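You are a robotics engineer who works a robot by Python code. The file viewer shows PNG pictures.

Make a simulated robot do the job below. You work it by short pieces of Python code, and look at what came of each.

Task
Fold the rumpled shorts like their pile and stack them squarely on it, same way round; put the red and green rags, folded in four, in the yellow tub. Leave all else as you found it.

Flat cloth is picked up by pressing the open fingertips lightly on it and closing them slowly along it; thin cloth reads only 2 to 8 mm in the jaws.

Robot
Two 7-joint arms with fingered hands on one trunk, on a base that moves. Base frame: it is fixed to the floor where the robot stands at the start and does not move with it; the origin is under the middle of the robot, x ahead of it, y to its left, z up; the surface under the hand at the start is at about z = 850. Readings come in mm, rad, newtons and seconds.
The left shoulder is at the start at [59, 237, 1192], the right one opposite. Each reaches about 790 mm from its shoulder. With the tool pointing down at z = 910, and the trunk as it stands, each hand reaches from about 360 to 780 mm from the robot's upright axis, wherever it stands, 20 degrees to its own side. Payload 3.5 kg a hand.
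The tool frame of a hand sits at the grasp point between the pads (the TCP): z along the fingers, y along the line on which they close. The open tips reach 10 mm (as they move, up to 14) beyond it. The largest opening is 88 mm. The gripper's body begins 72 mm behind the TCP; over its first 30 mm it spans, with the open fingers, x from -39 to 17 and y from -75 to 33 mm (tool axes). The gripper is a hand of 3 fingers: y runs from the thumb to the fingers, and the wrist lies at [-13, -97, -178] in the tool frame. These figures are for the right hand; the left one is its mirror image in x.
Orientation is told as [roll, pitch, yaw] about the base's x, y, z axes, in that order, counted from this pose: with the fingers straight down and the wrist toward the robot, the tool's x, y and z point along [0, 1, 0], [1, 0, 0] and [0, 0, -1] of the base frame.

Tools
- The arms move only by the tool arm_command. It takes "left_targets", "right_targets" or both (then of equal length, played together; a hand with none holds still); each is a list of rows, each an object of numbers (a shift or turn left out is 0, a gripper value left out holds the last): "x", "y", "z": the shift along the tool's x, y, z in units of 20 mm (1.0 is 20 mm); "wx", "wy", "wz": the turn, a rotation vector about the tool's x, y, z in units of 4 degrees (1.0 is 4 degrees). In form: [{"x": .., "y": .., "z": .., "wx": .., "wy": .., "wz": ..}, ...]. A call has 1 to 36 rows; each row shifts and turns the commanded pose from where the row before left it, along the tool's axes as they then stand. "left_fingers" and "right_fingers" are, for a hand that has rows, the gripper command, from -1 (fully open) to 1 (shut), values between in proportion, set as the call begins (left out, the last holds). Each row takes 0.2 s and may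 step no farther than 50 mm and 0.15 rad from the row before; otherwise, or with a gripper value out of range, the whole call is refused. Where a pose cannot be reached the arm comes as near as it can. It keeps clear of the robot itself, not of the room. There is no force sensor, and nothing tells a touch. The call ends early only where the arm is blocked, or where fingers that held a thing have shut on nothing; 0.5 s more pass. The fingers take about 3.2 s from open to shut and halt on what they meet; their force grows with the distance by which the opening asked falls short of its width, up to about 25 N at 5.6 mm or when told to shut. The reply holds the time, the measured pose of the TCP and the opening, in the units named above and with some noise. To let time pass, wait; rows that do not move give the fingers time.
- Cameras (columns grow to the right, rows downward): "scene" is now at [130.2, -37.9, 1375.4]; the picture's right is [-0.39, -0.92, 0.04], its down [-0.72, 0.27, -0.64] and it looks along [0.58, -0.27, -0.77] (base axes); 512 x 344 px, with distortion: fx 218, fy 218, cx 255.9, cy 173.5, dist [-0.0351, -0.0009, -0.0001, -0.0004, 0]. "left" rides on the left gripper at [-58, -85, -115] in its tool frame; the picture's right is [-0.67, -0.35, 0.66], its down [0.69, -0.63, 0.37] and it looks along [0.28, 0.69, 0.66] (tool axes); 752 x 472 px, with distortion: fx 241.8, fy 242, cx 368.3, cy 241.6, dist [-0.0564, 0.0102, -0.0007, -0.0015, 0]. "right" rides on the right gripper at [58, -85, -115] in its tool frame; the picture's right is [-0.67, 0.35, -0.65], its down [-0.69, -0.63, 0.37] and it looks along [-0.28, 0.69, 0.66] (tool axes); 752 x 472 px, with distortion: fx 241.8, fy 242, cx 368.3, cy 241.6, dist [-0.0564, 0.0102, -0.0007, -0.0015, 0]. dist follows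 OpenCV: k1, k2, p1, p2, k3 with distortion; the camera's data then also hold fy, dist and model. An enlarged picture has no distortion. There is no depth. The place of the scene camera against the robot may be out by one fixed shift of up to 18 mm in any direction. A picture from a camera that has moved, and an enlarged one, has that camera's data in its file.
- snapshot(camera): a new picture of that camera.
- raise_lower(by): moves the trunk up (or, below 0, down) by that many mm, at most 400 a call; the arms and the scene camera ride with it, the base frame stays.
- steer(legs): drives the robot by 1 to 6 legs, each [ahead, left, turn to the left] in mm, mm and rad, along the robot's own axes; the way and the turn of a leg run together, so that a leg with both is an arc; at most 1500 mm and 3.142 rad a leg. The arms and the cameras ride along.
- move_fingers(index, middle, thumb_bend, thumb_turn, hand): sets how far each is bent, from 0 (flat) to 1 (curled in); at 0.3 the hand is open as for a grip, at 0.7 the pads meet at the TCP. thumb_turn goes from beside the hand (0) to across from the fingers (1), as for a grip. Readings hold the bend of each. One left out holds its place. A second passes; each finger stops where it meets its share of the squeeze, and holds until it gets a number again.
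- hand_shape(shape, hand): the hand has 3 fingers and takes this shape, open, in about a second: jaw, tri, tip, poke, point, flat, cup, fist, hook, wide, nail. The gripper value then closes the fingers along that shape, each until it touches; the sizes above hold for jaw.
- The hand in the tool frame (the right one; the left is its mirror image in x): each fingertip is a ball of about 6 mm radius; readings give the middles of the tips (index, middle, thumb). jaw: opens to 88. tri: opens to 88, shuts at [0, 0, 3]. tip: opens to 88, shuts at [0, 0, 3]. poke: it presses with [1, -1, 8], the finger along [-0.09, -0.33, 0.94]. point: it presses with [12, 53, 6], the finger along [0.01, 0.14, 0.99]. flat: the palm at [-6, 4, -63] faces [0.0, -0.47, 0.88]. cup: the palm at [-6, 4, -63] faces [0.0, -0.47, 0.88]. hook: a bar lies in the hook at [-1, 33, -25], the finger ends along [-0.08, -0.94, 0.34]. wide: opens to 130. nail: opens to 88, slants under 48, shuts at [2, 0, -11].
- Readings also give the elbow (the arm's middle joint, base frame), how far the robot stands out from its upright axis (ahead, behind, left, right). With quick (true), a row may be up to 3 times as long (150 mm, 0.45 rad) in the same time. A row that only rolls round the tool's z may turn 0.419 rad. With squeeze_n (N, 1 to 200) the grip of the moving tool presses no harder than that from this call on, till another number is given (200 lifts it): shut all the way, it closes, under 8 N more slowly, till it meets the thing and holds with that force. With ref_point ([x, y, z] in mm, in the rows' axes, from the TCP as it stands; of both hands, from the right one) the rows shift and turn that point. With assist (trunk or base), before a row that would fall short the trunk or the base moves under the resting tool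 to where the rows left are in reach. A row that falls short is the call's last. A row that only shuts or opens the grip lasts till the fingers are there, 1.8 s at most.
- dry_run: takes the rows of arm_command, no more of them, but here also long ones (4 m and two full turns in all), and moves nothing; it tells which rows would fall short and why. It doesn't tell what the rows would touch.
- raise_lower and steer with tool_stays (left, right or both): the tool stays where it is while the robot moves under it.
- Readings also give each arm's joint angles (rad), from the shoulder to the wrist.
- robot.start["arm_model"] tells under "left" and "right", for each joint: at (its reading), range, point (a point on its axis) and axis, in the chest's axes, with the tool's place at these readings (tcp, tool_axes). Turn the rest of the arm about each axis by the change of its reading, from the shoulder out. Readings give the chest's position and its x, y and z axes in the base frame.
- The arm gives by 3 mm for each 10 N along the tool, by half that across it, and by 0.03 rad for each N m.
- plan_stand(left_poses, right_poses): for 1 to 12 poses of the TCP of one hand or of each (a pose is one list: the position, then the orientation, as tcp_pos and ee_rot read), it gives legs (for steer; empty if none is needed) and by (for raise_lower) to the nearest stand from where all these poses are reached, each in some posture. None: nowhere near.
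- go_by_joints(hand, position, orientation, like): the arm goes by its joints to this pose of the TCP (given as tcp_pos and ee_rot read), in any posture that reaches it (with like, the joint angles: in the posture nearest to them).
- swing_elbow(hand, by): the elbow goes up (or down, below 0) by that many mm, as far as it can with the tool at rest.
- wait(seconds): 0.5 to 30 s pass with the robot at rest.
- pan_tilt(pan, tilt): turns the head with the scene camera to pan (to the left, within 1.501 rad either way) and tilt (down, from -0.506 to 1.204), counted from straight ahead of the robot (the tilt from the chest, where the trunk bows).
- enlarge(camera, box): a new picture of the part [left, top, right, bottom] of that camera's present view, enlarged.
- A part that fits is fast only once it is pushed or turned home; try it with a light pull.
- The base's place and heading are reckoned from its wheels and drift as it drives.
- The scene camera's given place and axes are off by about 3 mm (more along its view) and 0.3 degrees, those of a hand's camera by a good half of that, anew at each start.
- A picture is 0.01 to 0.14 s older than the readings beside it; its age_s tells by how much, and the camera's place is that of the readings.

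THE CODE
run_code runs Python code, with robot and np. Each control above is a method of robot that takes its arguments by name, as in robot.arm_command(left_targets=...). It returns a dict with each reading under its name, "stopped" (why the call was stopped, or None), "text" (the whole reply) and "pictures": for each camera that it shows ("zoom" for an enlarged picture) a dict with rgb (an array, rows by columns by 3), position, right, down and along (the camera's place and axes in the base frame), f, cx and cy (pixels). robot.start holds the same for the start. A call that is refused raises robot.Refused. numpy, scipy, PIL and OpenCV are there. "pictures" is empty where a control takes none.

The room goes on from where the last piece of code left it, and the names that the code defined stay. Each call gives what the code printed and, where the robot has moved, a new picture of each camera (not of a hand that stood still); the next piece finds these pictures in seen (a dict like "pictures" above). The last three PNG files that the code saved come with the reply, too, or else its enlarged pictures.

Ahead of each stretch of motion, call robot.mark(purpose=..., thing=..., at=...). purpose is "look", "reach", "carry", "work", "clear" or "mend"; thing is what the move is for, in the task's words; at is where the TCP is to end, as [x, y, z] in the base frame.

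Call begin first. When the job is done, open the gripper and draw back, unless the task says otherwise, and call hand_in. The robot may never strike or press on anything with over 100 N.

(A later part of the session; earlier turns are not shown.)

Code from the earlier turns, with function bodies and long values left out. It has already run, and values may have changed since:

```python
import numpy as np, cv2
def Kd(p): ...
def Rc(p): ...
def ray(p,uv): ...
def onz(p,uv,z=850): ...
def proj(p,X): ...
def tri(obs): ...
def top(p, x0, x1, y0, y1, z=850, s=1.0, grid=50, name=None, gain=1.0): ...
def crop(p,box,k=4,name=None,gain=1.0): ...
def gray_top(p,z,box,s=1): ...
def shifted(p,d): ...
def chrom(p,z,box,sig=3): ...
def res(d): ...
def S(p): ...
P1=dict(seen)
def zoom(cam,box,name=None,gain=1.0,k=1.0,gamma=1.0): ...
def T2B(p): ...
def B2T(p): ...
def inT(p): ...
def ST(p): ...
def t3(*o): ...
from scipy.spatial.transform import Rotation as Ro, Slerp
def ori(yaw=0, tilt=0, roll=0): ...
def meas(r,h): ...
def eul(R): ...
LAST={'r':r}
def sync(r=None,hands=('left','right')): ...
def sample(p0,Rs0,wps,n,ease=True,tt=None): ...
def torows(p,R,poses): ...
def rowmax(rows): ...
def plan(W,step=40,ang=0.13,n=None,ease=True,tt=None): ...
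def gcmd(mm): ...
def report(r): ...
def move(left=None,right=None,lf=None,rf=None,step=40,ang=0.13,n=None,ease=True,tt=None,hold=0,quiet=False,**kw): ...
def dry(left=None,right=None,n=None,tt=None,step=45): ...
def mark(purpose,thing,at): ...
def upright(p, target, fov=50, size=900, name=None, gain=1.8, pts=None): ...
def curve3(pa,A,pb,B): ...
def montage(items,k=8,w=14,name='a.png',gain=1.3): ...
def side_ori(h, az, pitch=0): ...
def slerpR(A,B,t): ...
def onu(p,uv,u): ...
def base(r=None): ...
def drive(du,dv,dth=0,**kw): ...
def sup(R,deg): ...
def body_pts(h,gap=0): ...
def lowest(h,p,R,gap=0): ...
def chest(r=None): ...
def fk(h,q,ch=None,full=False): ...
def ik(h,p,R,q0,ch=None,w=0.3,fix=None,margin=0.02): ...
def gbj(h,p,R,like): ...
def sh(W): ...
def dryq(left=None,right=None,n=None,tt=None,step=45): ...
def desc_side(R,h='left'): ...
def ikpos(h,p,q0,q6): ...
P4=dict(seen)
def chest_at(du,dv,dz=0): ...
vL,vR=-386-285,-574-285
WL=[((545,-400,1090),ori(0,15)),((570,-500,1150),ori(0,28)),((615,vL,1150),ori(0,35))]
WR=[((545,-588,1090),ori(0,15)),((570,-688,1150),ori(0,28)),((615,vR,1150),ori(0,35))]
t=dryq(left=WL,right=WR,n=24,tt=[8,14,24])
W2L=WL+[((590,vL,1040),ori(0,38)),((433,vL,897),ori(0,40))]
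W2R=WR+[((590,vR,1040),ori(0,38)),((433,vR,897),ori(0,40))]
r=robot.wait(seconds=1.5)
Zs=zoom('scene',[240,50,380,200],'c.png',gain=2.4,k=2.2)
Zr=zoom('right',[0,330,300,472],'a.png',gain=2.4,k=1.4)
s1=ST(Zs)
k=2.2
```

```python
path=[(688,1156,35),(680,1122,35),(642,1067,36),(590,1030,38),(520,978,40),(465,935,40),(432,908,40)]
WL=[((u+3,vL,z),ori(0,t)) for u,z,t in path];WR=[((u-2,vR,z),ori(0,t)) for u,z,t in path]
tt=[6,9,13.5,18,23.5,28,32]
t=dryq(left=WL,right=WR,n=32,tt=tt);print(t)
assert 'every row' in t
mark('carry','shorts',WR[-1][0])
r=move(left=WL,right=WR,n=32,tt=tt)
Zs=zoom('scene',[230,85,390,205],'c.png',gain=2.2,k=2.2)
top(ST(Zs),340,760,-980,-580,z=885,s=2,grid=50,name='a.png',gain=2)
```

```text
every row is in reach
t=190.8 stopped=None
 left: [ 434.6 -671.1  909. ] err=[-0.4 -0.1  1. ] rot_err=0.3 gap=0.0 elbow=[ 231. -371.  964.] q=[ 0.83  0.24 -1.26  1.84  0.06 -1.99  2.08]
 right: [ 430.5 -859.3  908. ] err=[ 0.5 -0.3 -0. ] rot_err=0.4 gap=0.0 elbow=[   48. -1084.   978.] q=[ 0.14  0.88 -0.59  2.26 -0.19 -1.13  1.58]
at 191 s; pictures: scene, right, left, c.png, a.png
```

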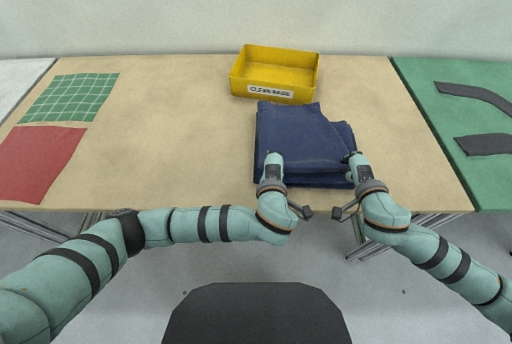

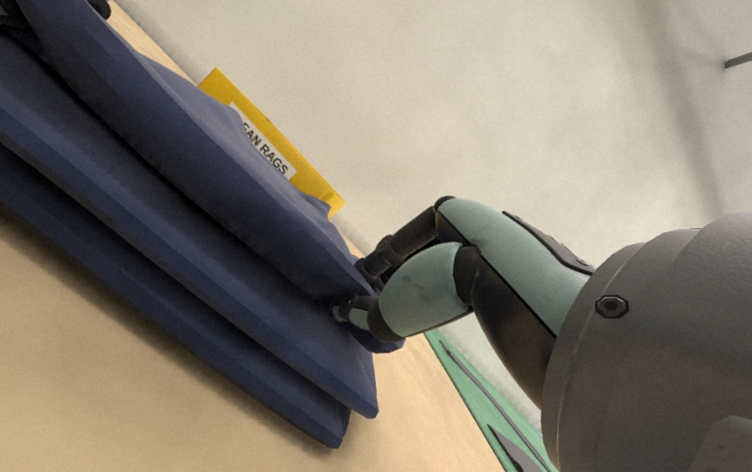

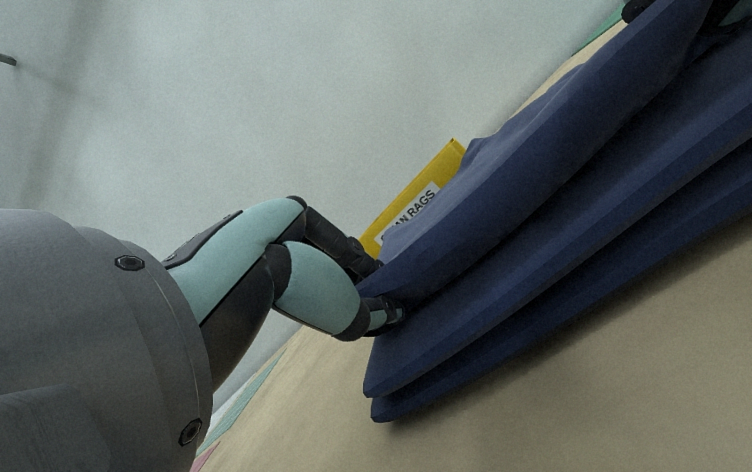

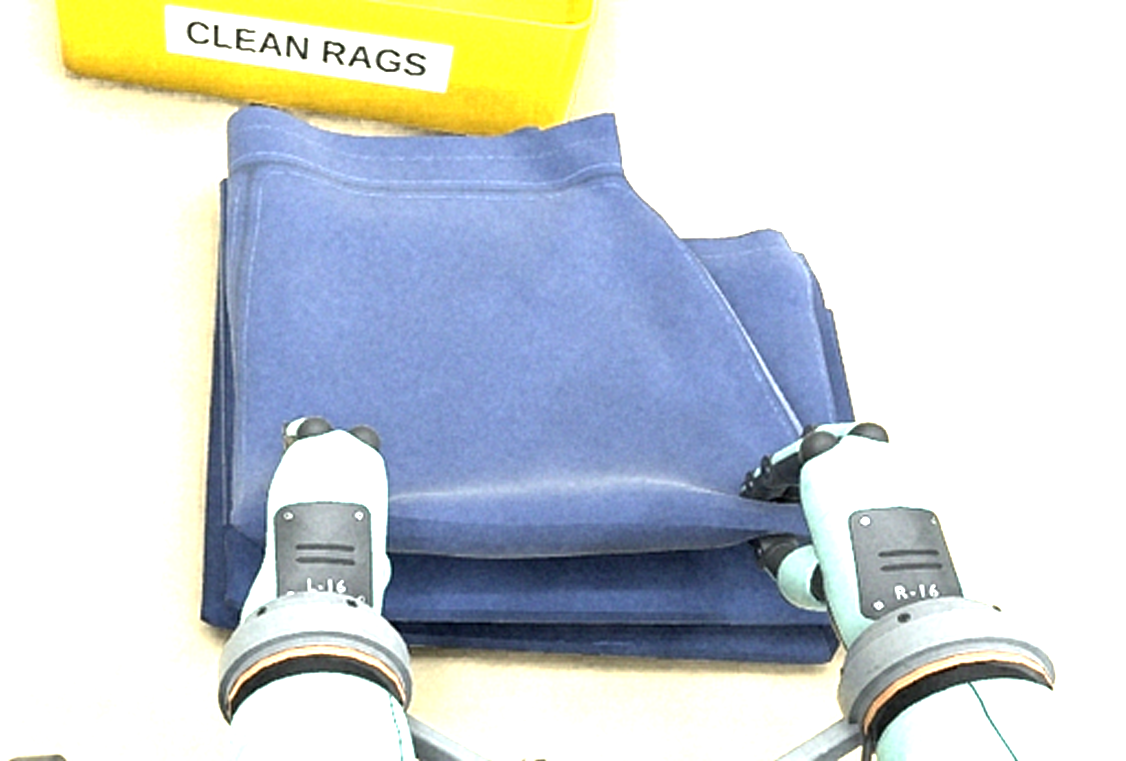

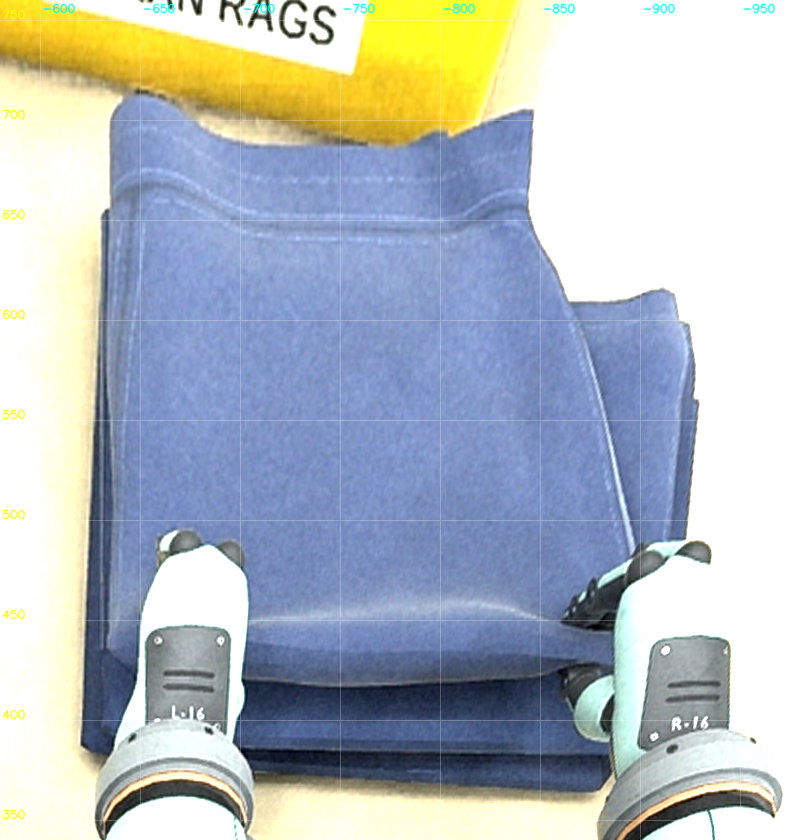

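```python
WL=[((409,vL+4,894),ori(0,42))];WR=[((404,vR+4,894),ori(0,42))]
t=dryq(left=WL,right=WR,n=5);print(t,lowest('right',*WR[0],30))
assert 'every row' in t
mark('carry','shorts',WR[-1][0])
r=move(left=WL,right=WR,n=5)
Zs=zoom('scene',[230,85,390,205],'c.png',gain=2.2,k=2.2)
top(ST(Zs),340,760,-980,-580,z=882,s=2,grid=50,name='a.png',gain=2)
pr=inT(robot.snapshot(camera='right')['pictures']['right'])
Q2=upright(pr,(400,-820,885),fov=80,size=1100,name='b.png',gain=2.0)
```

```text
every row is in reach 875.264343021952
t=192.2 stopped=None
 left: [ 409.  -667.1  900.8] err=[-0.  -0.1  6.8] rot_err=0.6 gap=0.0 elbow=[ 215. -367.  950.] q=[ 0.76  0.24 -1.31  1.87 -0.04 -2.03  2.12]
 right: [ 403.8 -855.   897.7] err=[-0.2  0.   3.7] rot_err=0.3 gap=0.0 elbow=[   23. -1082.   973.] q=[ 0.05  0.87 -0.62  2.29 -0.36 -1.1   1.65]
at 192 s; pictures: scene, right, left, c.png, a.png, b.png
```

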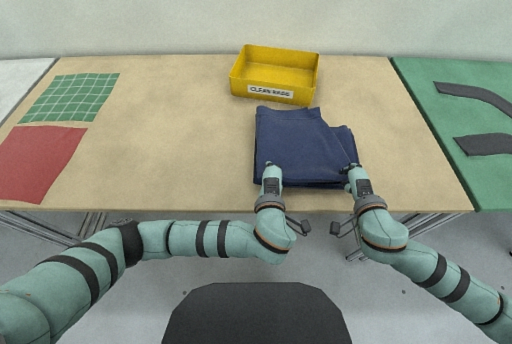

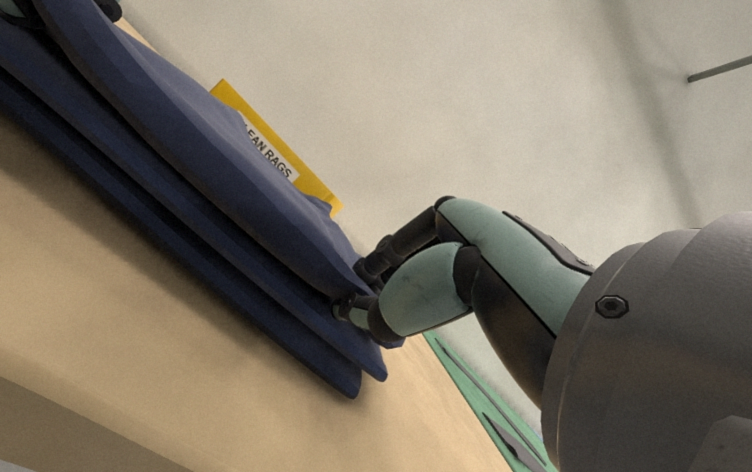

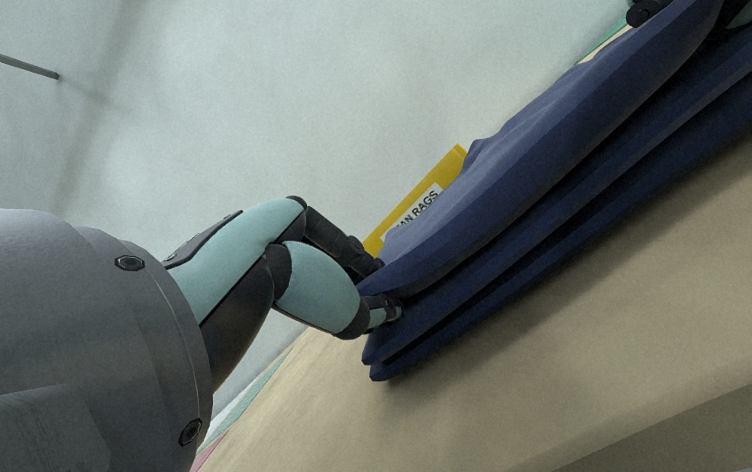

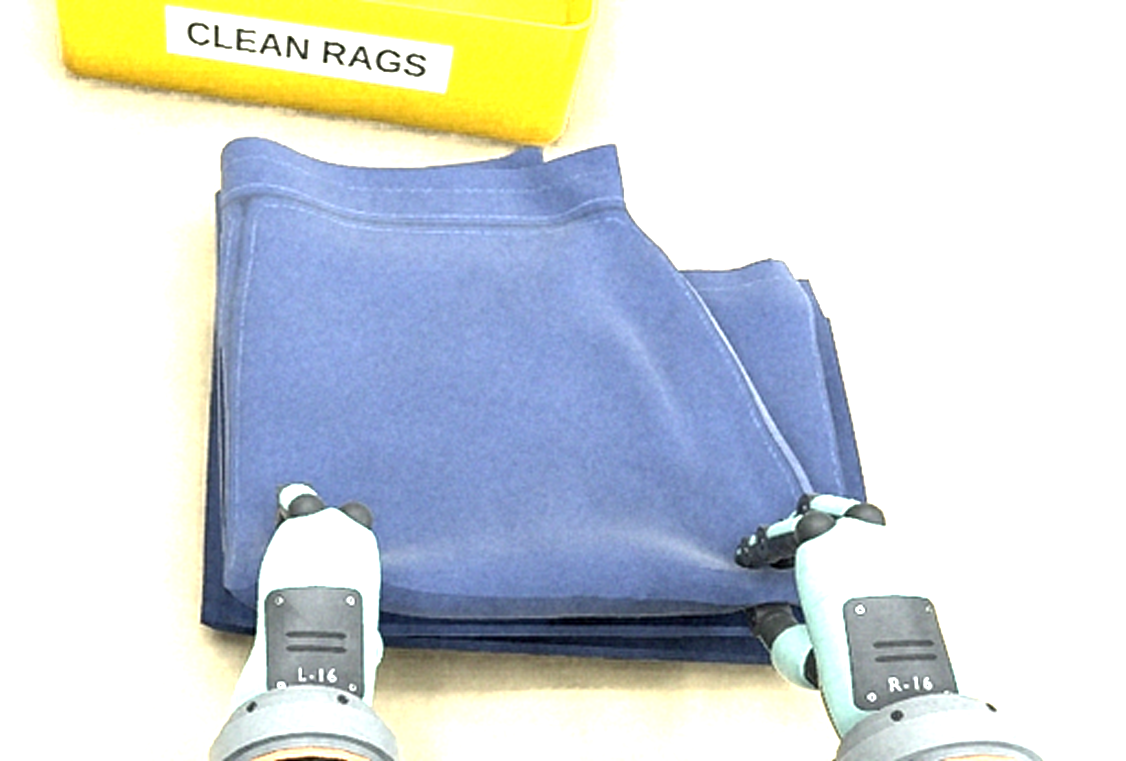

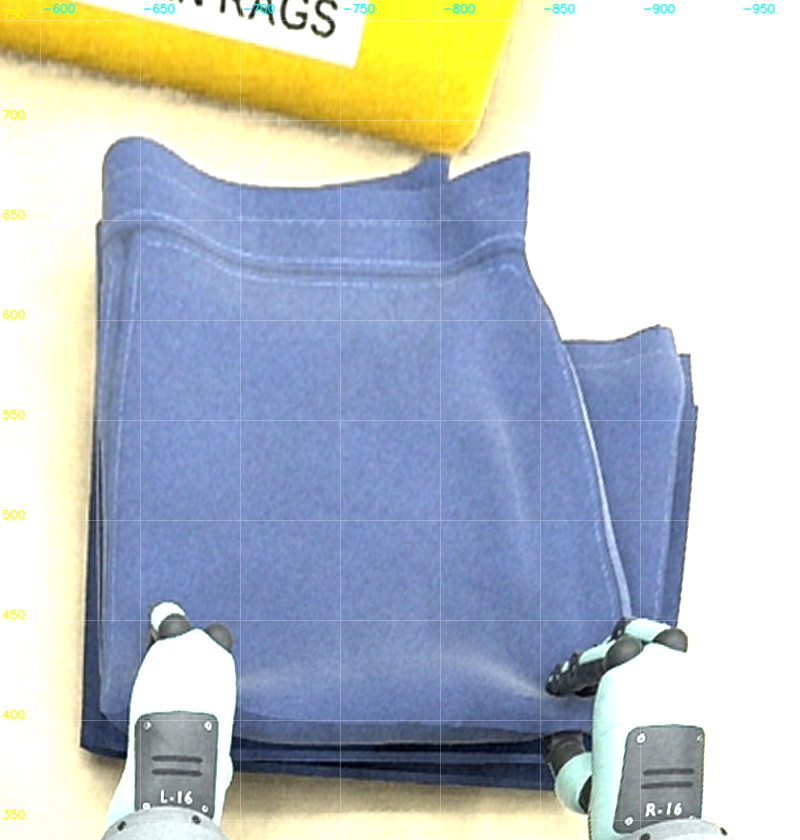

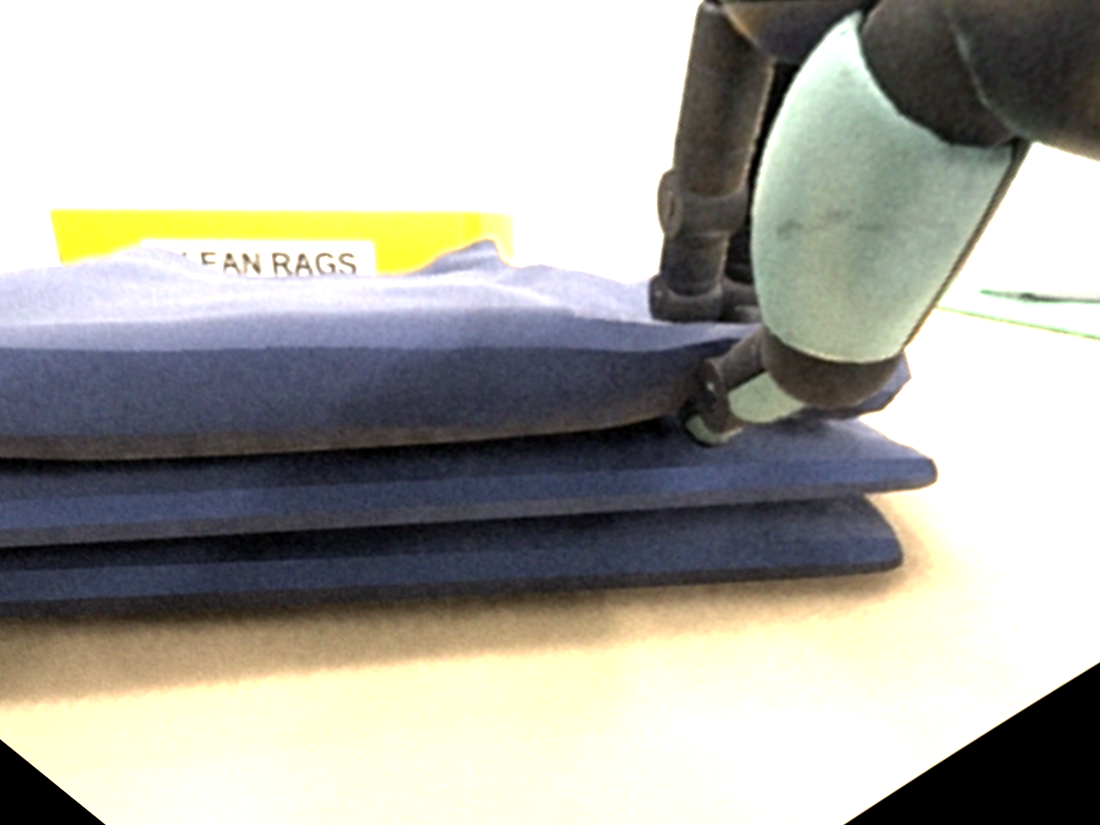

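```python
mark('clear','shorts',(350,vR+4,960))
r=move(left=[((409,vL+4,909),None)],right=[((404,vR+4,907),None)],lf=24,rf=24,n=3,hold=2,ease=False)
WL=[((375,vL+4,913),ori(0,38)),((385,vL+60,985),ori(-10,15))];WR=[((370,vR+4,912),ori(0,38)),((385,vR-20,985),ori(10,15))]
t=dryq(left=WL,right=WR,n=9,tt=[4,9]);print(t)
assert 'every row' in t
r=move(left=WL,right=WR,n=9,tt=[4,9])
Zs=zoom('scene',[230,85,390,205],'c.png',gain=2.2,k=2.2)
top(ST(Zs),340,760,-980,-580,z=884,s=2,grid=50,name='a.png',gain=2)
```

```text
t=194.1 stopped=None
 left: [ 409.2 -666.7  908.8] err=[ 0.2  0.3 -0.2] rot_err=0.3 gap=25.3 elbow=[ 218. -366.  952.] q=[ 0.78  0.24 -1.3   1.9   0.01 -2.05  2.11]
 right: [ 403.6 -855.2  907.8] err=[-0.4 -0.2  0.8] rot_err=0.2 gap=25.3 elbow=[   24. -1084.   975.] q=[ 0.05  0.88 -0.6   2.32 -0.32 -1.13  1.62]
every row is in reach
t=197.2 stopped=None
 left: [ 384.8 -610.7  985.2] err=[-0.2  0.3  0.2] rot_err=0.3 gap=25.3 elbow=[ 204. -362.  942.] q=[ 0.68  0.22 -0.74  2.28  0.8  -2.37  1.66]
 right: [ 385.2 -879.4  985.5] err=[ 0.2 -0.4  0.5] rot_err=0.4 gap=25.1 elbow=[   74. -1017.   929.] q=[ 0.21  0.54  0.08  2.48  1.13 -1.92  0.92]
at 197 s; pictures: scene, right, left, c.png, a.png
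```

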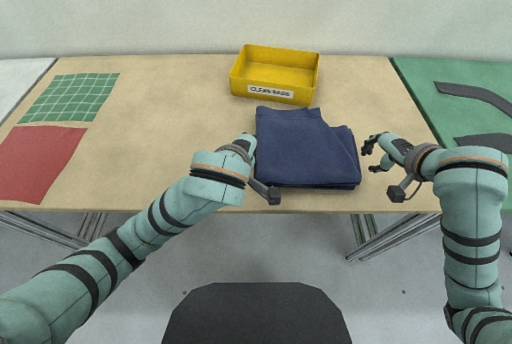

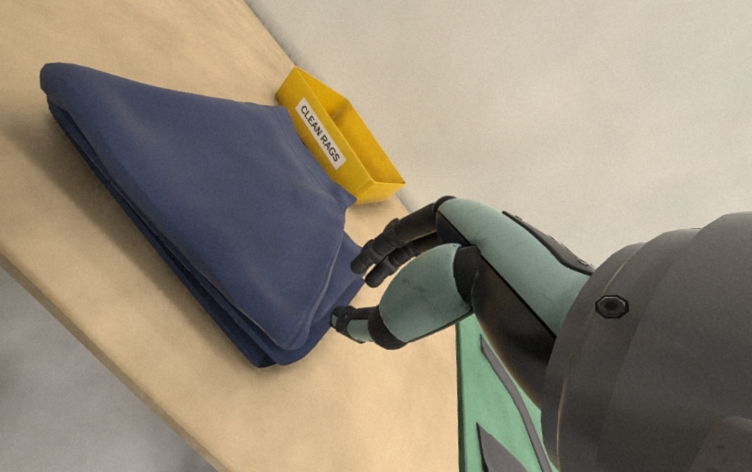

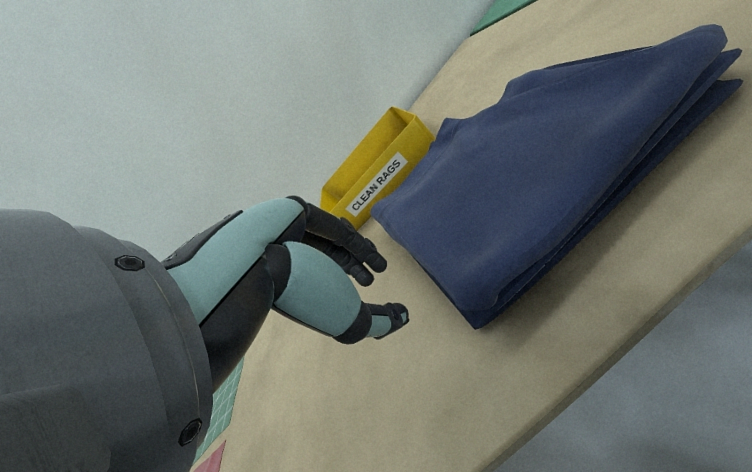

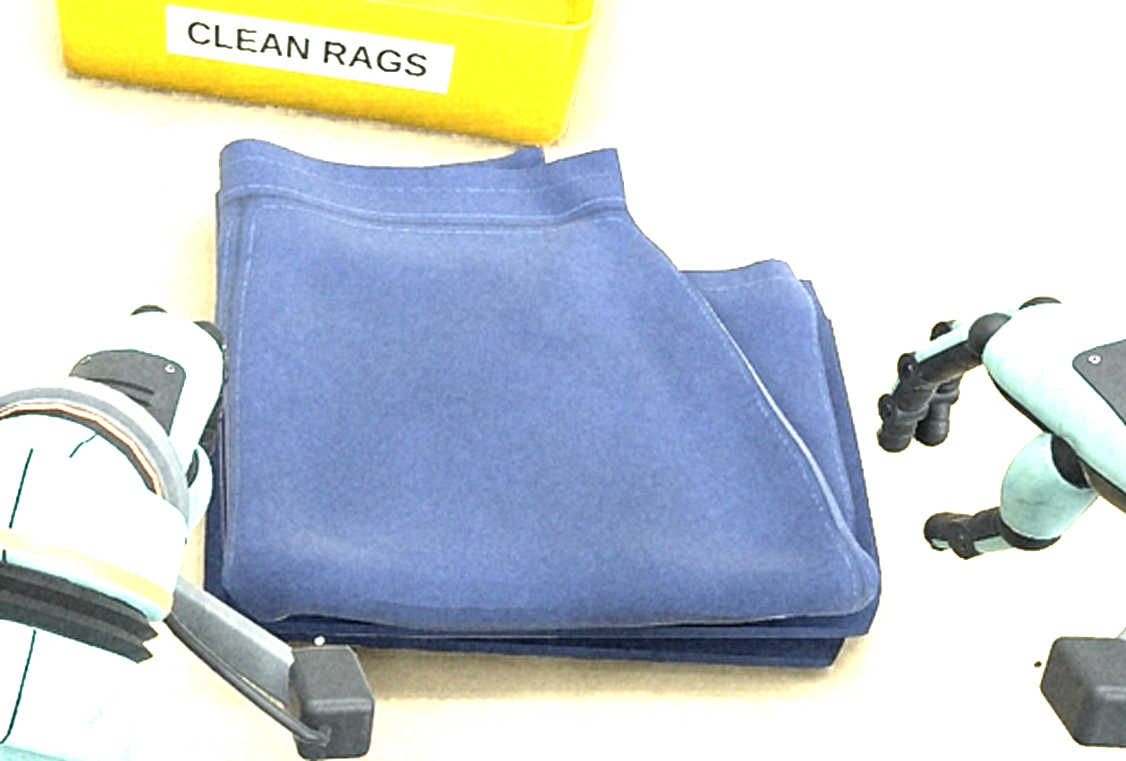

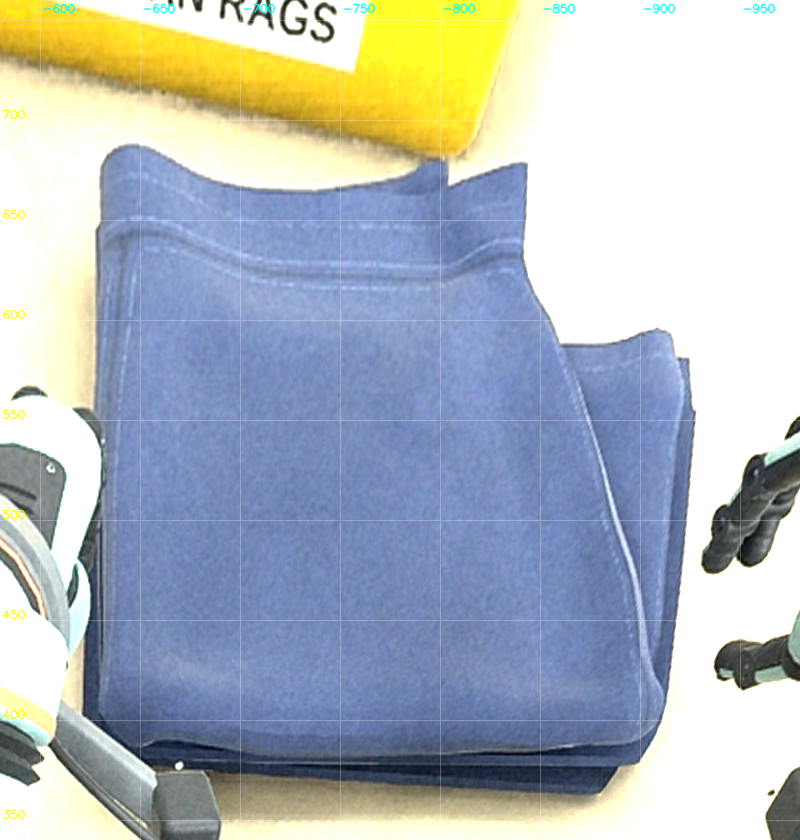

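```python
Zr=zoom('right',[240,80,400,260])
Q2=upright(inT(Zr),(650,-770,885),fov=42,size=1100,name='a.png',gain=2.0)
Zl=zoom('left',[360,60,560,260])
Q1=upright(inT(Zl),(650,-760,885),fov=46,size=1100,name='b.png',gain=2.4)
Zs2=zoom('scene',[280,95,345,135],'c.png',gain=2.4,k=2)
```

```text
at 197 s; pictures: a.png, b.png, c.png
```

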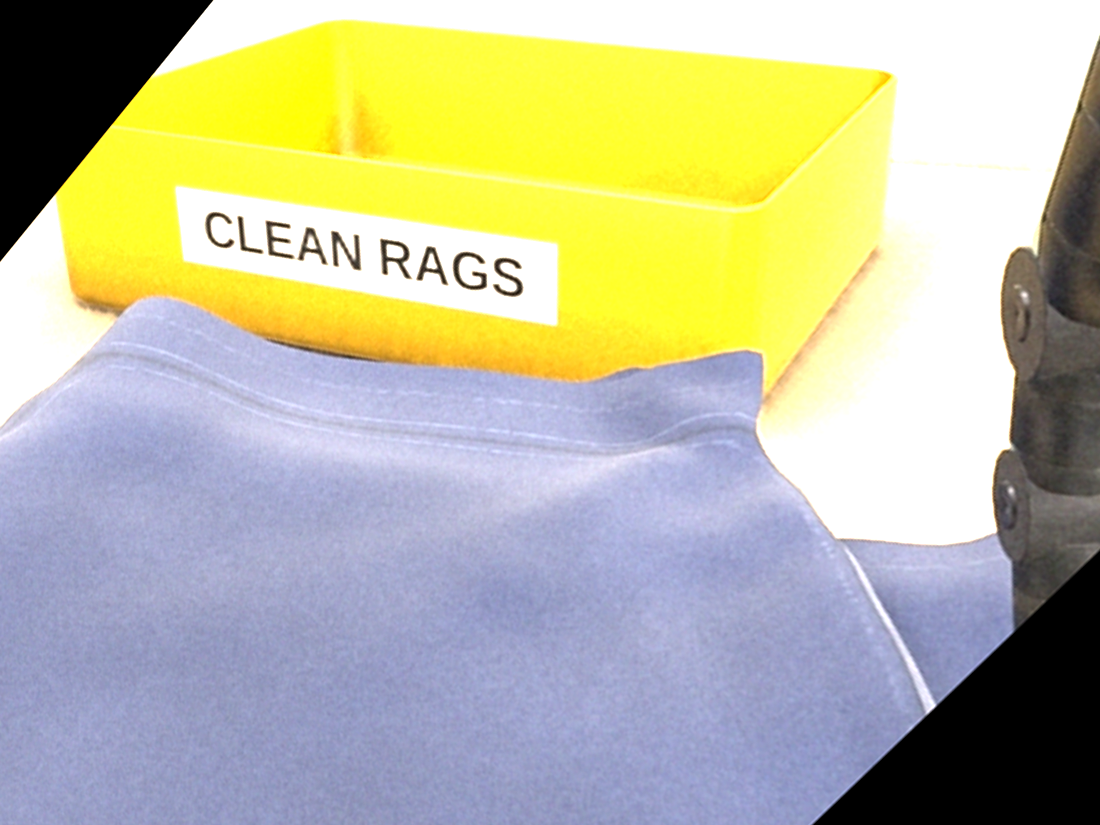

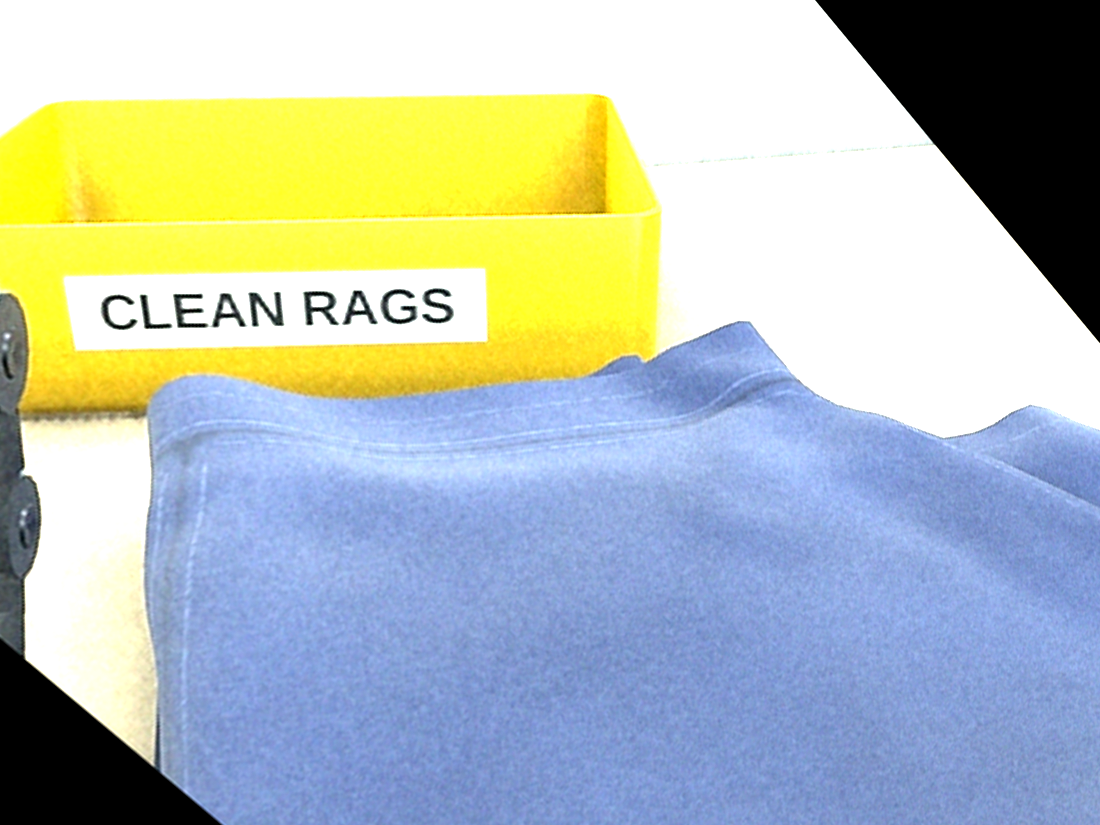

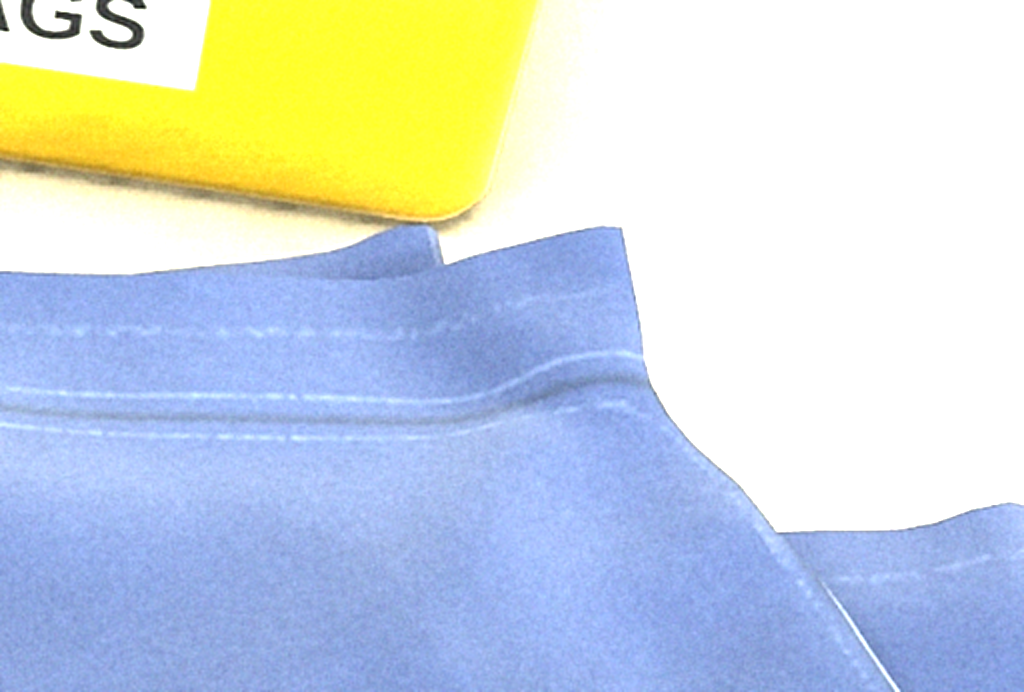

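```python
s2=ST(Zs2);s1=ST(Zs)
print('top corner',t3((Q2,(761,352)),(Q1,(749,322)),(s2,np.array((621,228))/2)))
print('under corner',t3((Q2,(640,369)),(Q1,(638,356)),(s2,np.array((434,227))/2)))
print('left roll',t3((Q2,(160,297)),(Q1,(193,375)),(s1,np.array((245,139))/2.2)))
sc=ST(robot.snapshot(camera='scene')['pictures']['scene'])
Zt=zoom('scene',[220,35,330,110],'b.png',gain=1.2,k=2)
top(ST(Zt),660,1060,-920,-480,z=933,s=2,grid=50,name='a.png',gain=1.2)
print('tub NR rim',t3((Q2,(757,207)),(Q1,(660,208))),'FR',t3((Q2,(893,74)),(Q1,(606,96))),'FL',t3((Q2,(335,21)),(Q1,(55,102))))
```

```text
top corner (array([ 647., -832.,  911.]), array([0.2, 0.8, 0.6]))
under corner (array([ 662., -797.,  897.]), array([1.4, 0.9, 2.2]))
left roll (array([ 656., -644.,  911.]), array([0.6, 0.2, 0.7]))
tub NR rim (array([ 722., -826.,  931.]), array([0.5, 0.5])) FR (array([ 937., -875.,  929.]), array([0.3, 0.3])) FL (array([1003., -589.,  930.]), array([0.5, 0.5]))
at 197 s; pictures: b.png, a.png
```

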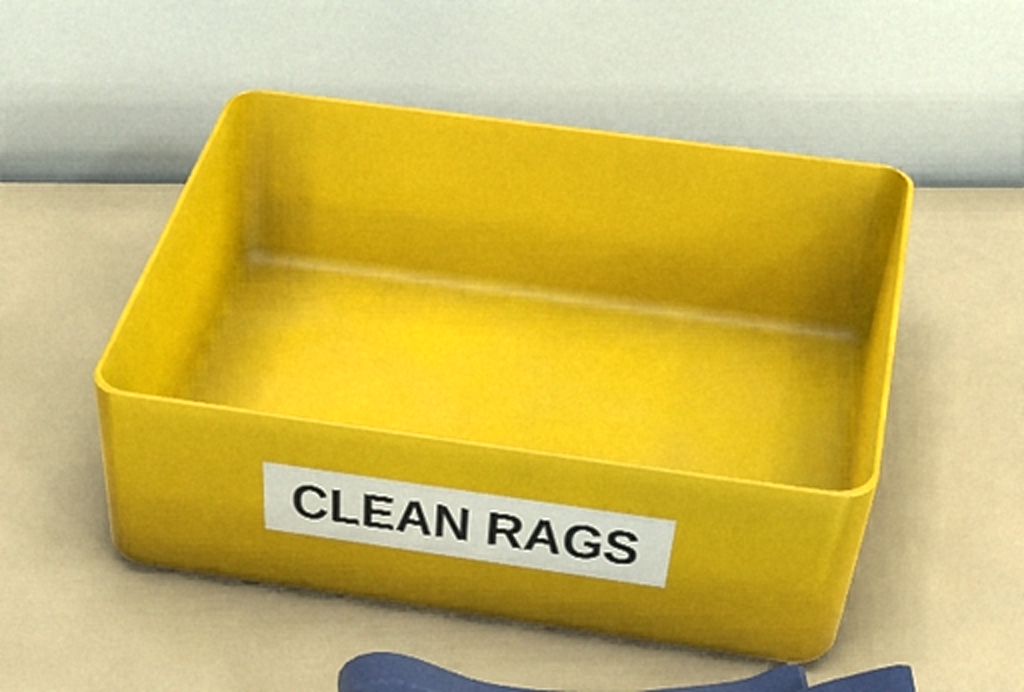

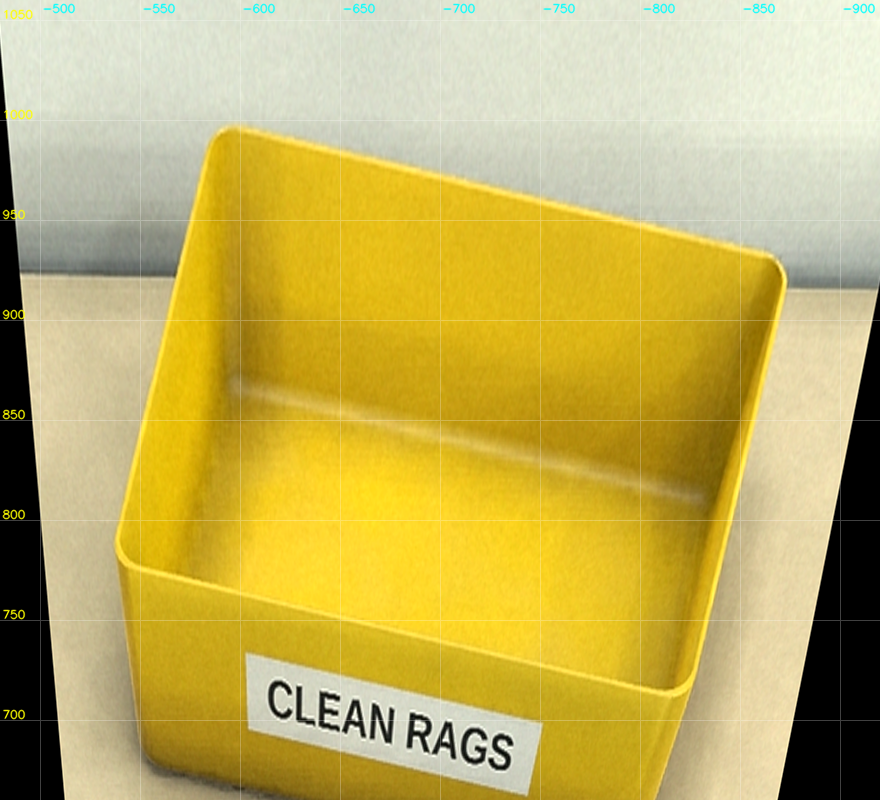

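```python
Zf=zoom('scene',[0,190,160,290],'a.png',gain=1.4,k=2)
top(ST(P4['scene']),100,800,-200,600,z=0,s=1.2,grid=50,name='b.png',gain=1.4)
Zg=zoom('scene',[0,60,140,215])
top(ST(Zg),300,1000,-120,300,z=854,s=1.3,grid=50,name='c.png',gain=1.2)
```

```text
at 197 s; pictures: a.png, b.png, c.png
```

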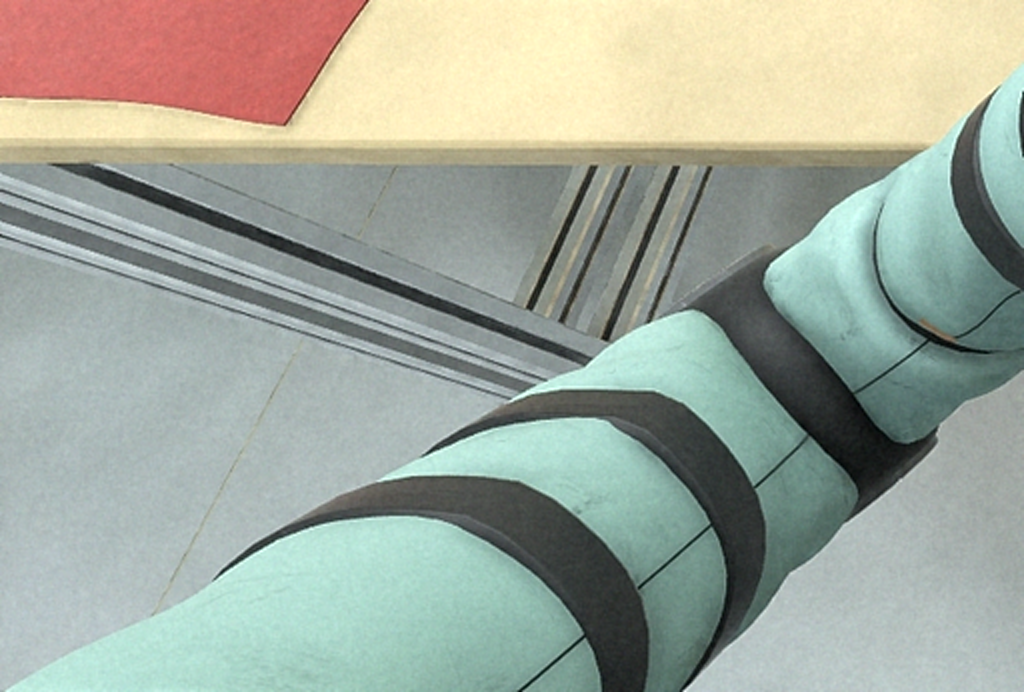

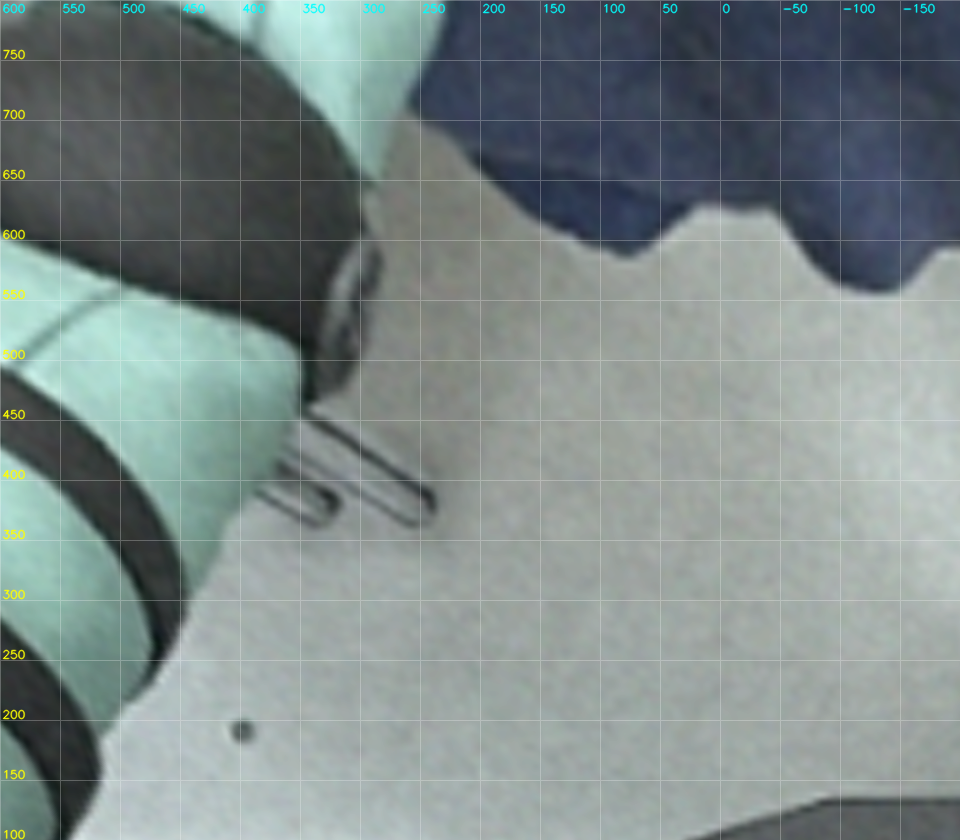

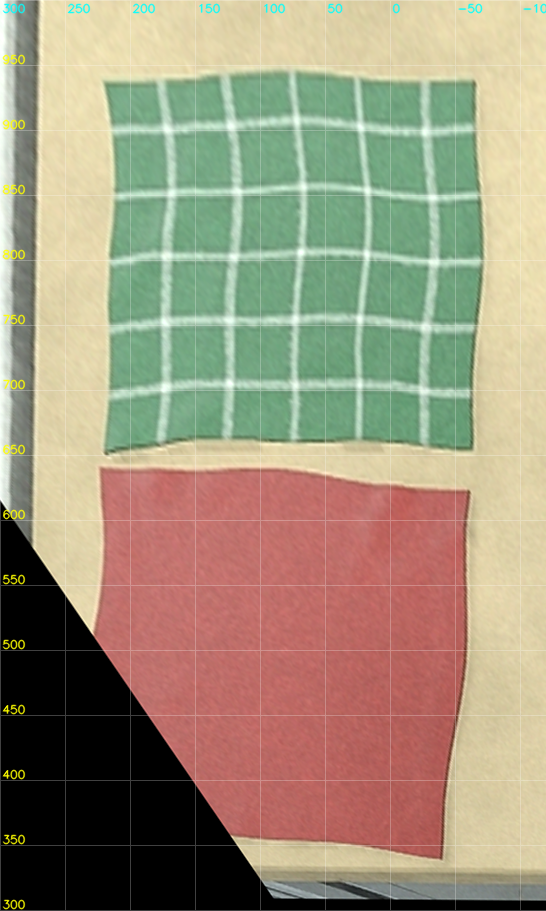

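```python
for z in (100,200,300): print(z,(onz(inT(P1['right']),[(80,372),(60,335)],z)[:,:2]-[0,-402]).round().tolist())
b0=base();c0,C0=chest()
def stand(u,v,th=0,dz=0):
    Rz=Ro.from_euler('z',th-b0[2]).as_matrix()
    return (np.array([u,v,dz])+Rz@(c0-np.array([b0[0],b0[1],0])),Rz@C0)
qL0=np.array([0.8,0.4,-0.7,1.5,0.8,-1.6,1.4]);qR0=qL0.copy()
def chk(ch,items):
    for h,p,R in items:
        q,e=ik(h,np.array(p,float),R,qL0,ch,w=0.5);pts=fk(h,q,ch,True)[2]
        print('  ',h,p,q.round(2),round(e,1),'elbow',pts[3].round(),'wrist',pts[5].round())
for st in [(65,75,0,0),(65,75,0,-80)]:
    print(st);chk(stand(*st),[('left',(800,185,861),ori(0)),('right',(800,-25,861),ori(0)),('left',(492,195,861),ori(0)),('right',(482,-10,861),ori(0)),('left',(520,-105,885),ori(0,40)),('right',(520,-310,885),ori(0,40))])
def pose6(p,R): return [float(x) for x in np.r_[T2B(p),eul(R)]]
print(robot.plan_stand(right_poses=[pose6((850,-690,880),ori(77,25))])['text'])
print(robot.plan_stand(left_poses=[pose6((800,185,861),ori(0)),pose6((492,195,861),ori(0))],right_poses=[pose6((800,-25,861),ori(0)),pose6((482,-10,861),ori(0))])['text'])
```

```text
100 [[208.0, -151.0], [250.0, -49.0]]
200 [[215.0, -161.0], [253.0, -70.0]]
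300 [[222.0, -171.0], [255.0, -90.0]]
(65, 75, 0, 0)
   left (800, 185, 861) [ 1.45  0.17 -1.41  0.2   1.55 -0.77  0.66] 17.2 elbow [ 412.  253. 1116.] wrist [ 684.  201. 1040.]
   right (800, -25, 861) [ 1.46  0.15 -1.46  0.2   1.57 -0.77  0.7 ] 20.2 elbow [ 410. -101. 1117.] wrist [ 681.  -43. 1041.]
   left (492, 195, 861) [ 0.49  0.53 -0.67  2.14  0.82 -2.    1.59] 0.0 elbow [249. 435. 942.] wrist [ 395.  208. 1039.]
   right (482, -10, 861) [ 0.49  0.38 -0.71  2.11  0.77 -2.1   1.63] 0.0 elbow [ 249. -249.  926.] wrist [ 385.  -23. 1039.]
   left (520, -105, 885) [ 0.89 -0.21 -1.26  1.25 -0.09 -1.85  2.12] 0.0 elbow [298. 193. 973.] wrist [332. -92. 959.]
   right (520, -310, 885) [-0.21  0.78 -0.01  2.03  0.06 -0.42  0.92] 0.0 elbow [  50. -379.  972.] wrist [ 331. -323.  959.]
(65, 75, 0, -80)
   left (800, 185, 861) [ 1.54  0.19 -0.99  0.2   1.29 -0.99  0.65] 2.8 elbow [ 420.  252. 1077.] wrist [ 700.  198. 1039.]
   right (800, -25, 861) [ 1.56  0.18 -1.21  0.2   1.47 -0.97  0.68] 5.9 elbow [ 418.  -99. 1078.] wrist [ 696.  -39. 1039.]
   left (492, 195, 861) [ 0.72  0.64 -0.67  2.26  1.25 -2.3   1.92] 0.0 elbow [307. 452. 915.] wrist [ 395.  208. 1039.]
   right (482, -10, 861) [ 0.47  0.04 -0.42  2.21  0.86 -2.55  1.5 ] 0.0 elbow [ 239. -153.  829.] wrist [ 385.  -23. 1039.]
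   left (520, -105, 885) [ 0.94 -0.21 -1.13  1.45  0.   -1.99  1.97] 0.0 elbow [311. 189. 906.] wrist [332. -92. 959.]
   right (520, -310, 885) [-0.2   0.88  0.13  2.22  0.39 -0.66  0.87] 0.0 elbow [  59. -402.  916.] wrist [ 331. -323.  959.]
legs: [[225.0, 0.0, 0.0], [0.0, 0.0, 0.524]]
by: -100.0
legs: [[150.0, 525.0, 0.0], [0.0, 0.0, 0.262]]
by: -200.0
at 197 s; pictures: scene
```

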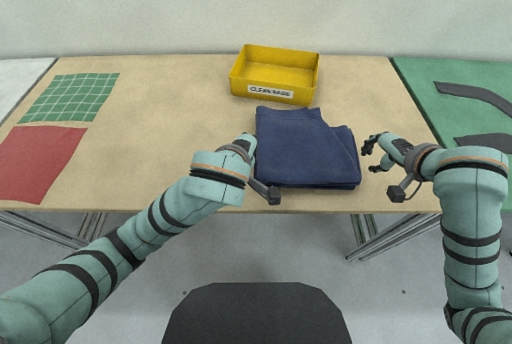

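```python
b=base()
mark('reach','red rag',(490,90,985))
r=drive(84-b[0],78-b[1],-b[2])
sc=ST(robot.snapshot(camera='scene')['pictures']['scene'])
top(sc,280,1000,-400,350,z=854,s=1.3,grid=50,name='a.png',gain=1.2)
```

```text
base [74.666 58.014  0.   ] stands out [460.0, 260.0, 340.0, 460.0]
t=200.9 stopped=None
 left: [493.4  75.4 984.7] err=[0. 0. 0.] rot_err=0.0 gap=25.3 elbow=[310. 321. 943.] q=[ 0.68  0.22 -0.73  2.28  0.8  -2.36  1.66]
 right: [ 494.3 -192.8  986. ] err=[0. 0. 0.] rot_err=0.0 gap=25.1 elbow=[ 184. -335.  929.] q=[ 0.21  0.54  0.08  2.48  1.13 -1.92  0.92]
at 201 s; pictures: scene, right, left, a.png
```

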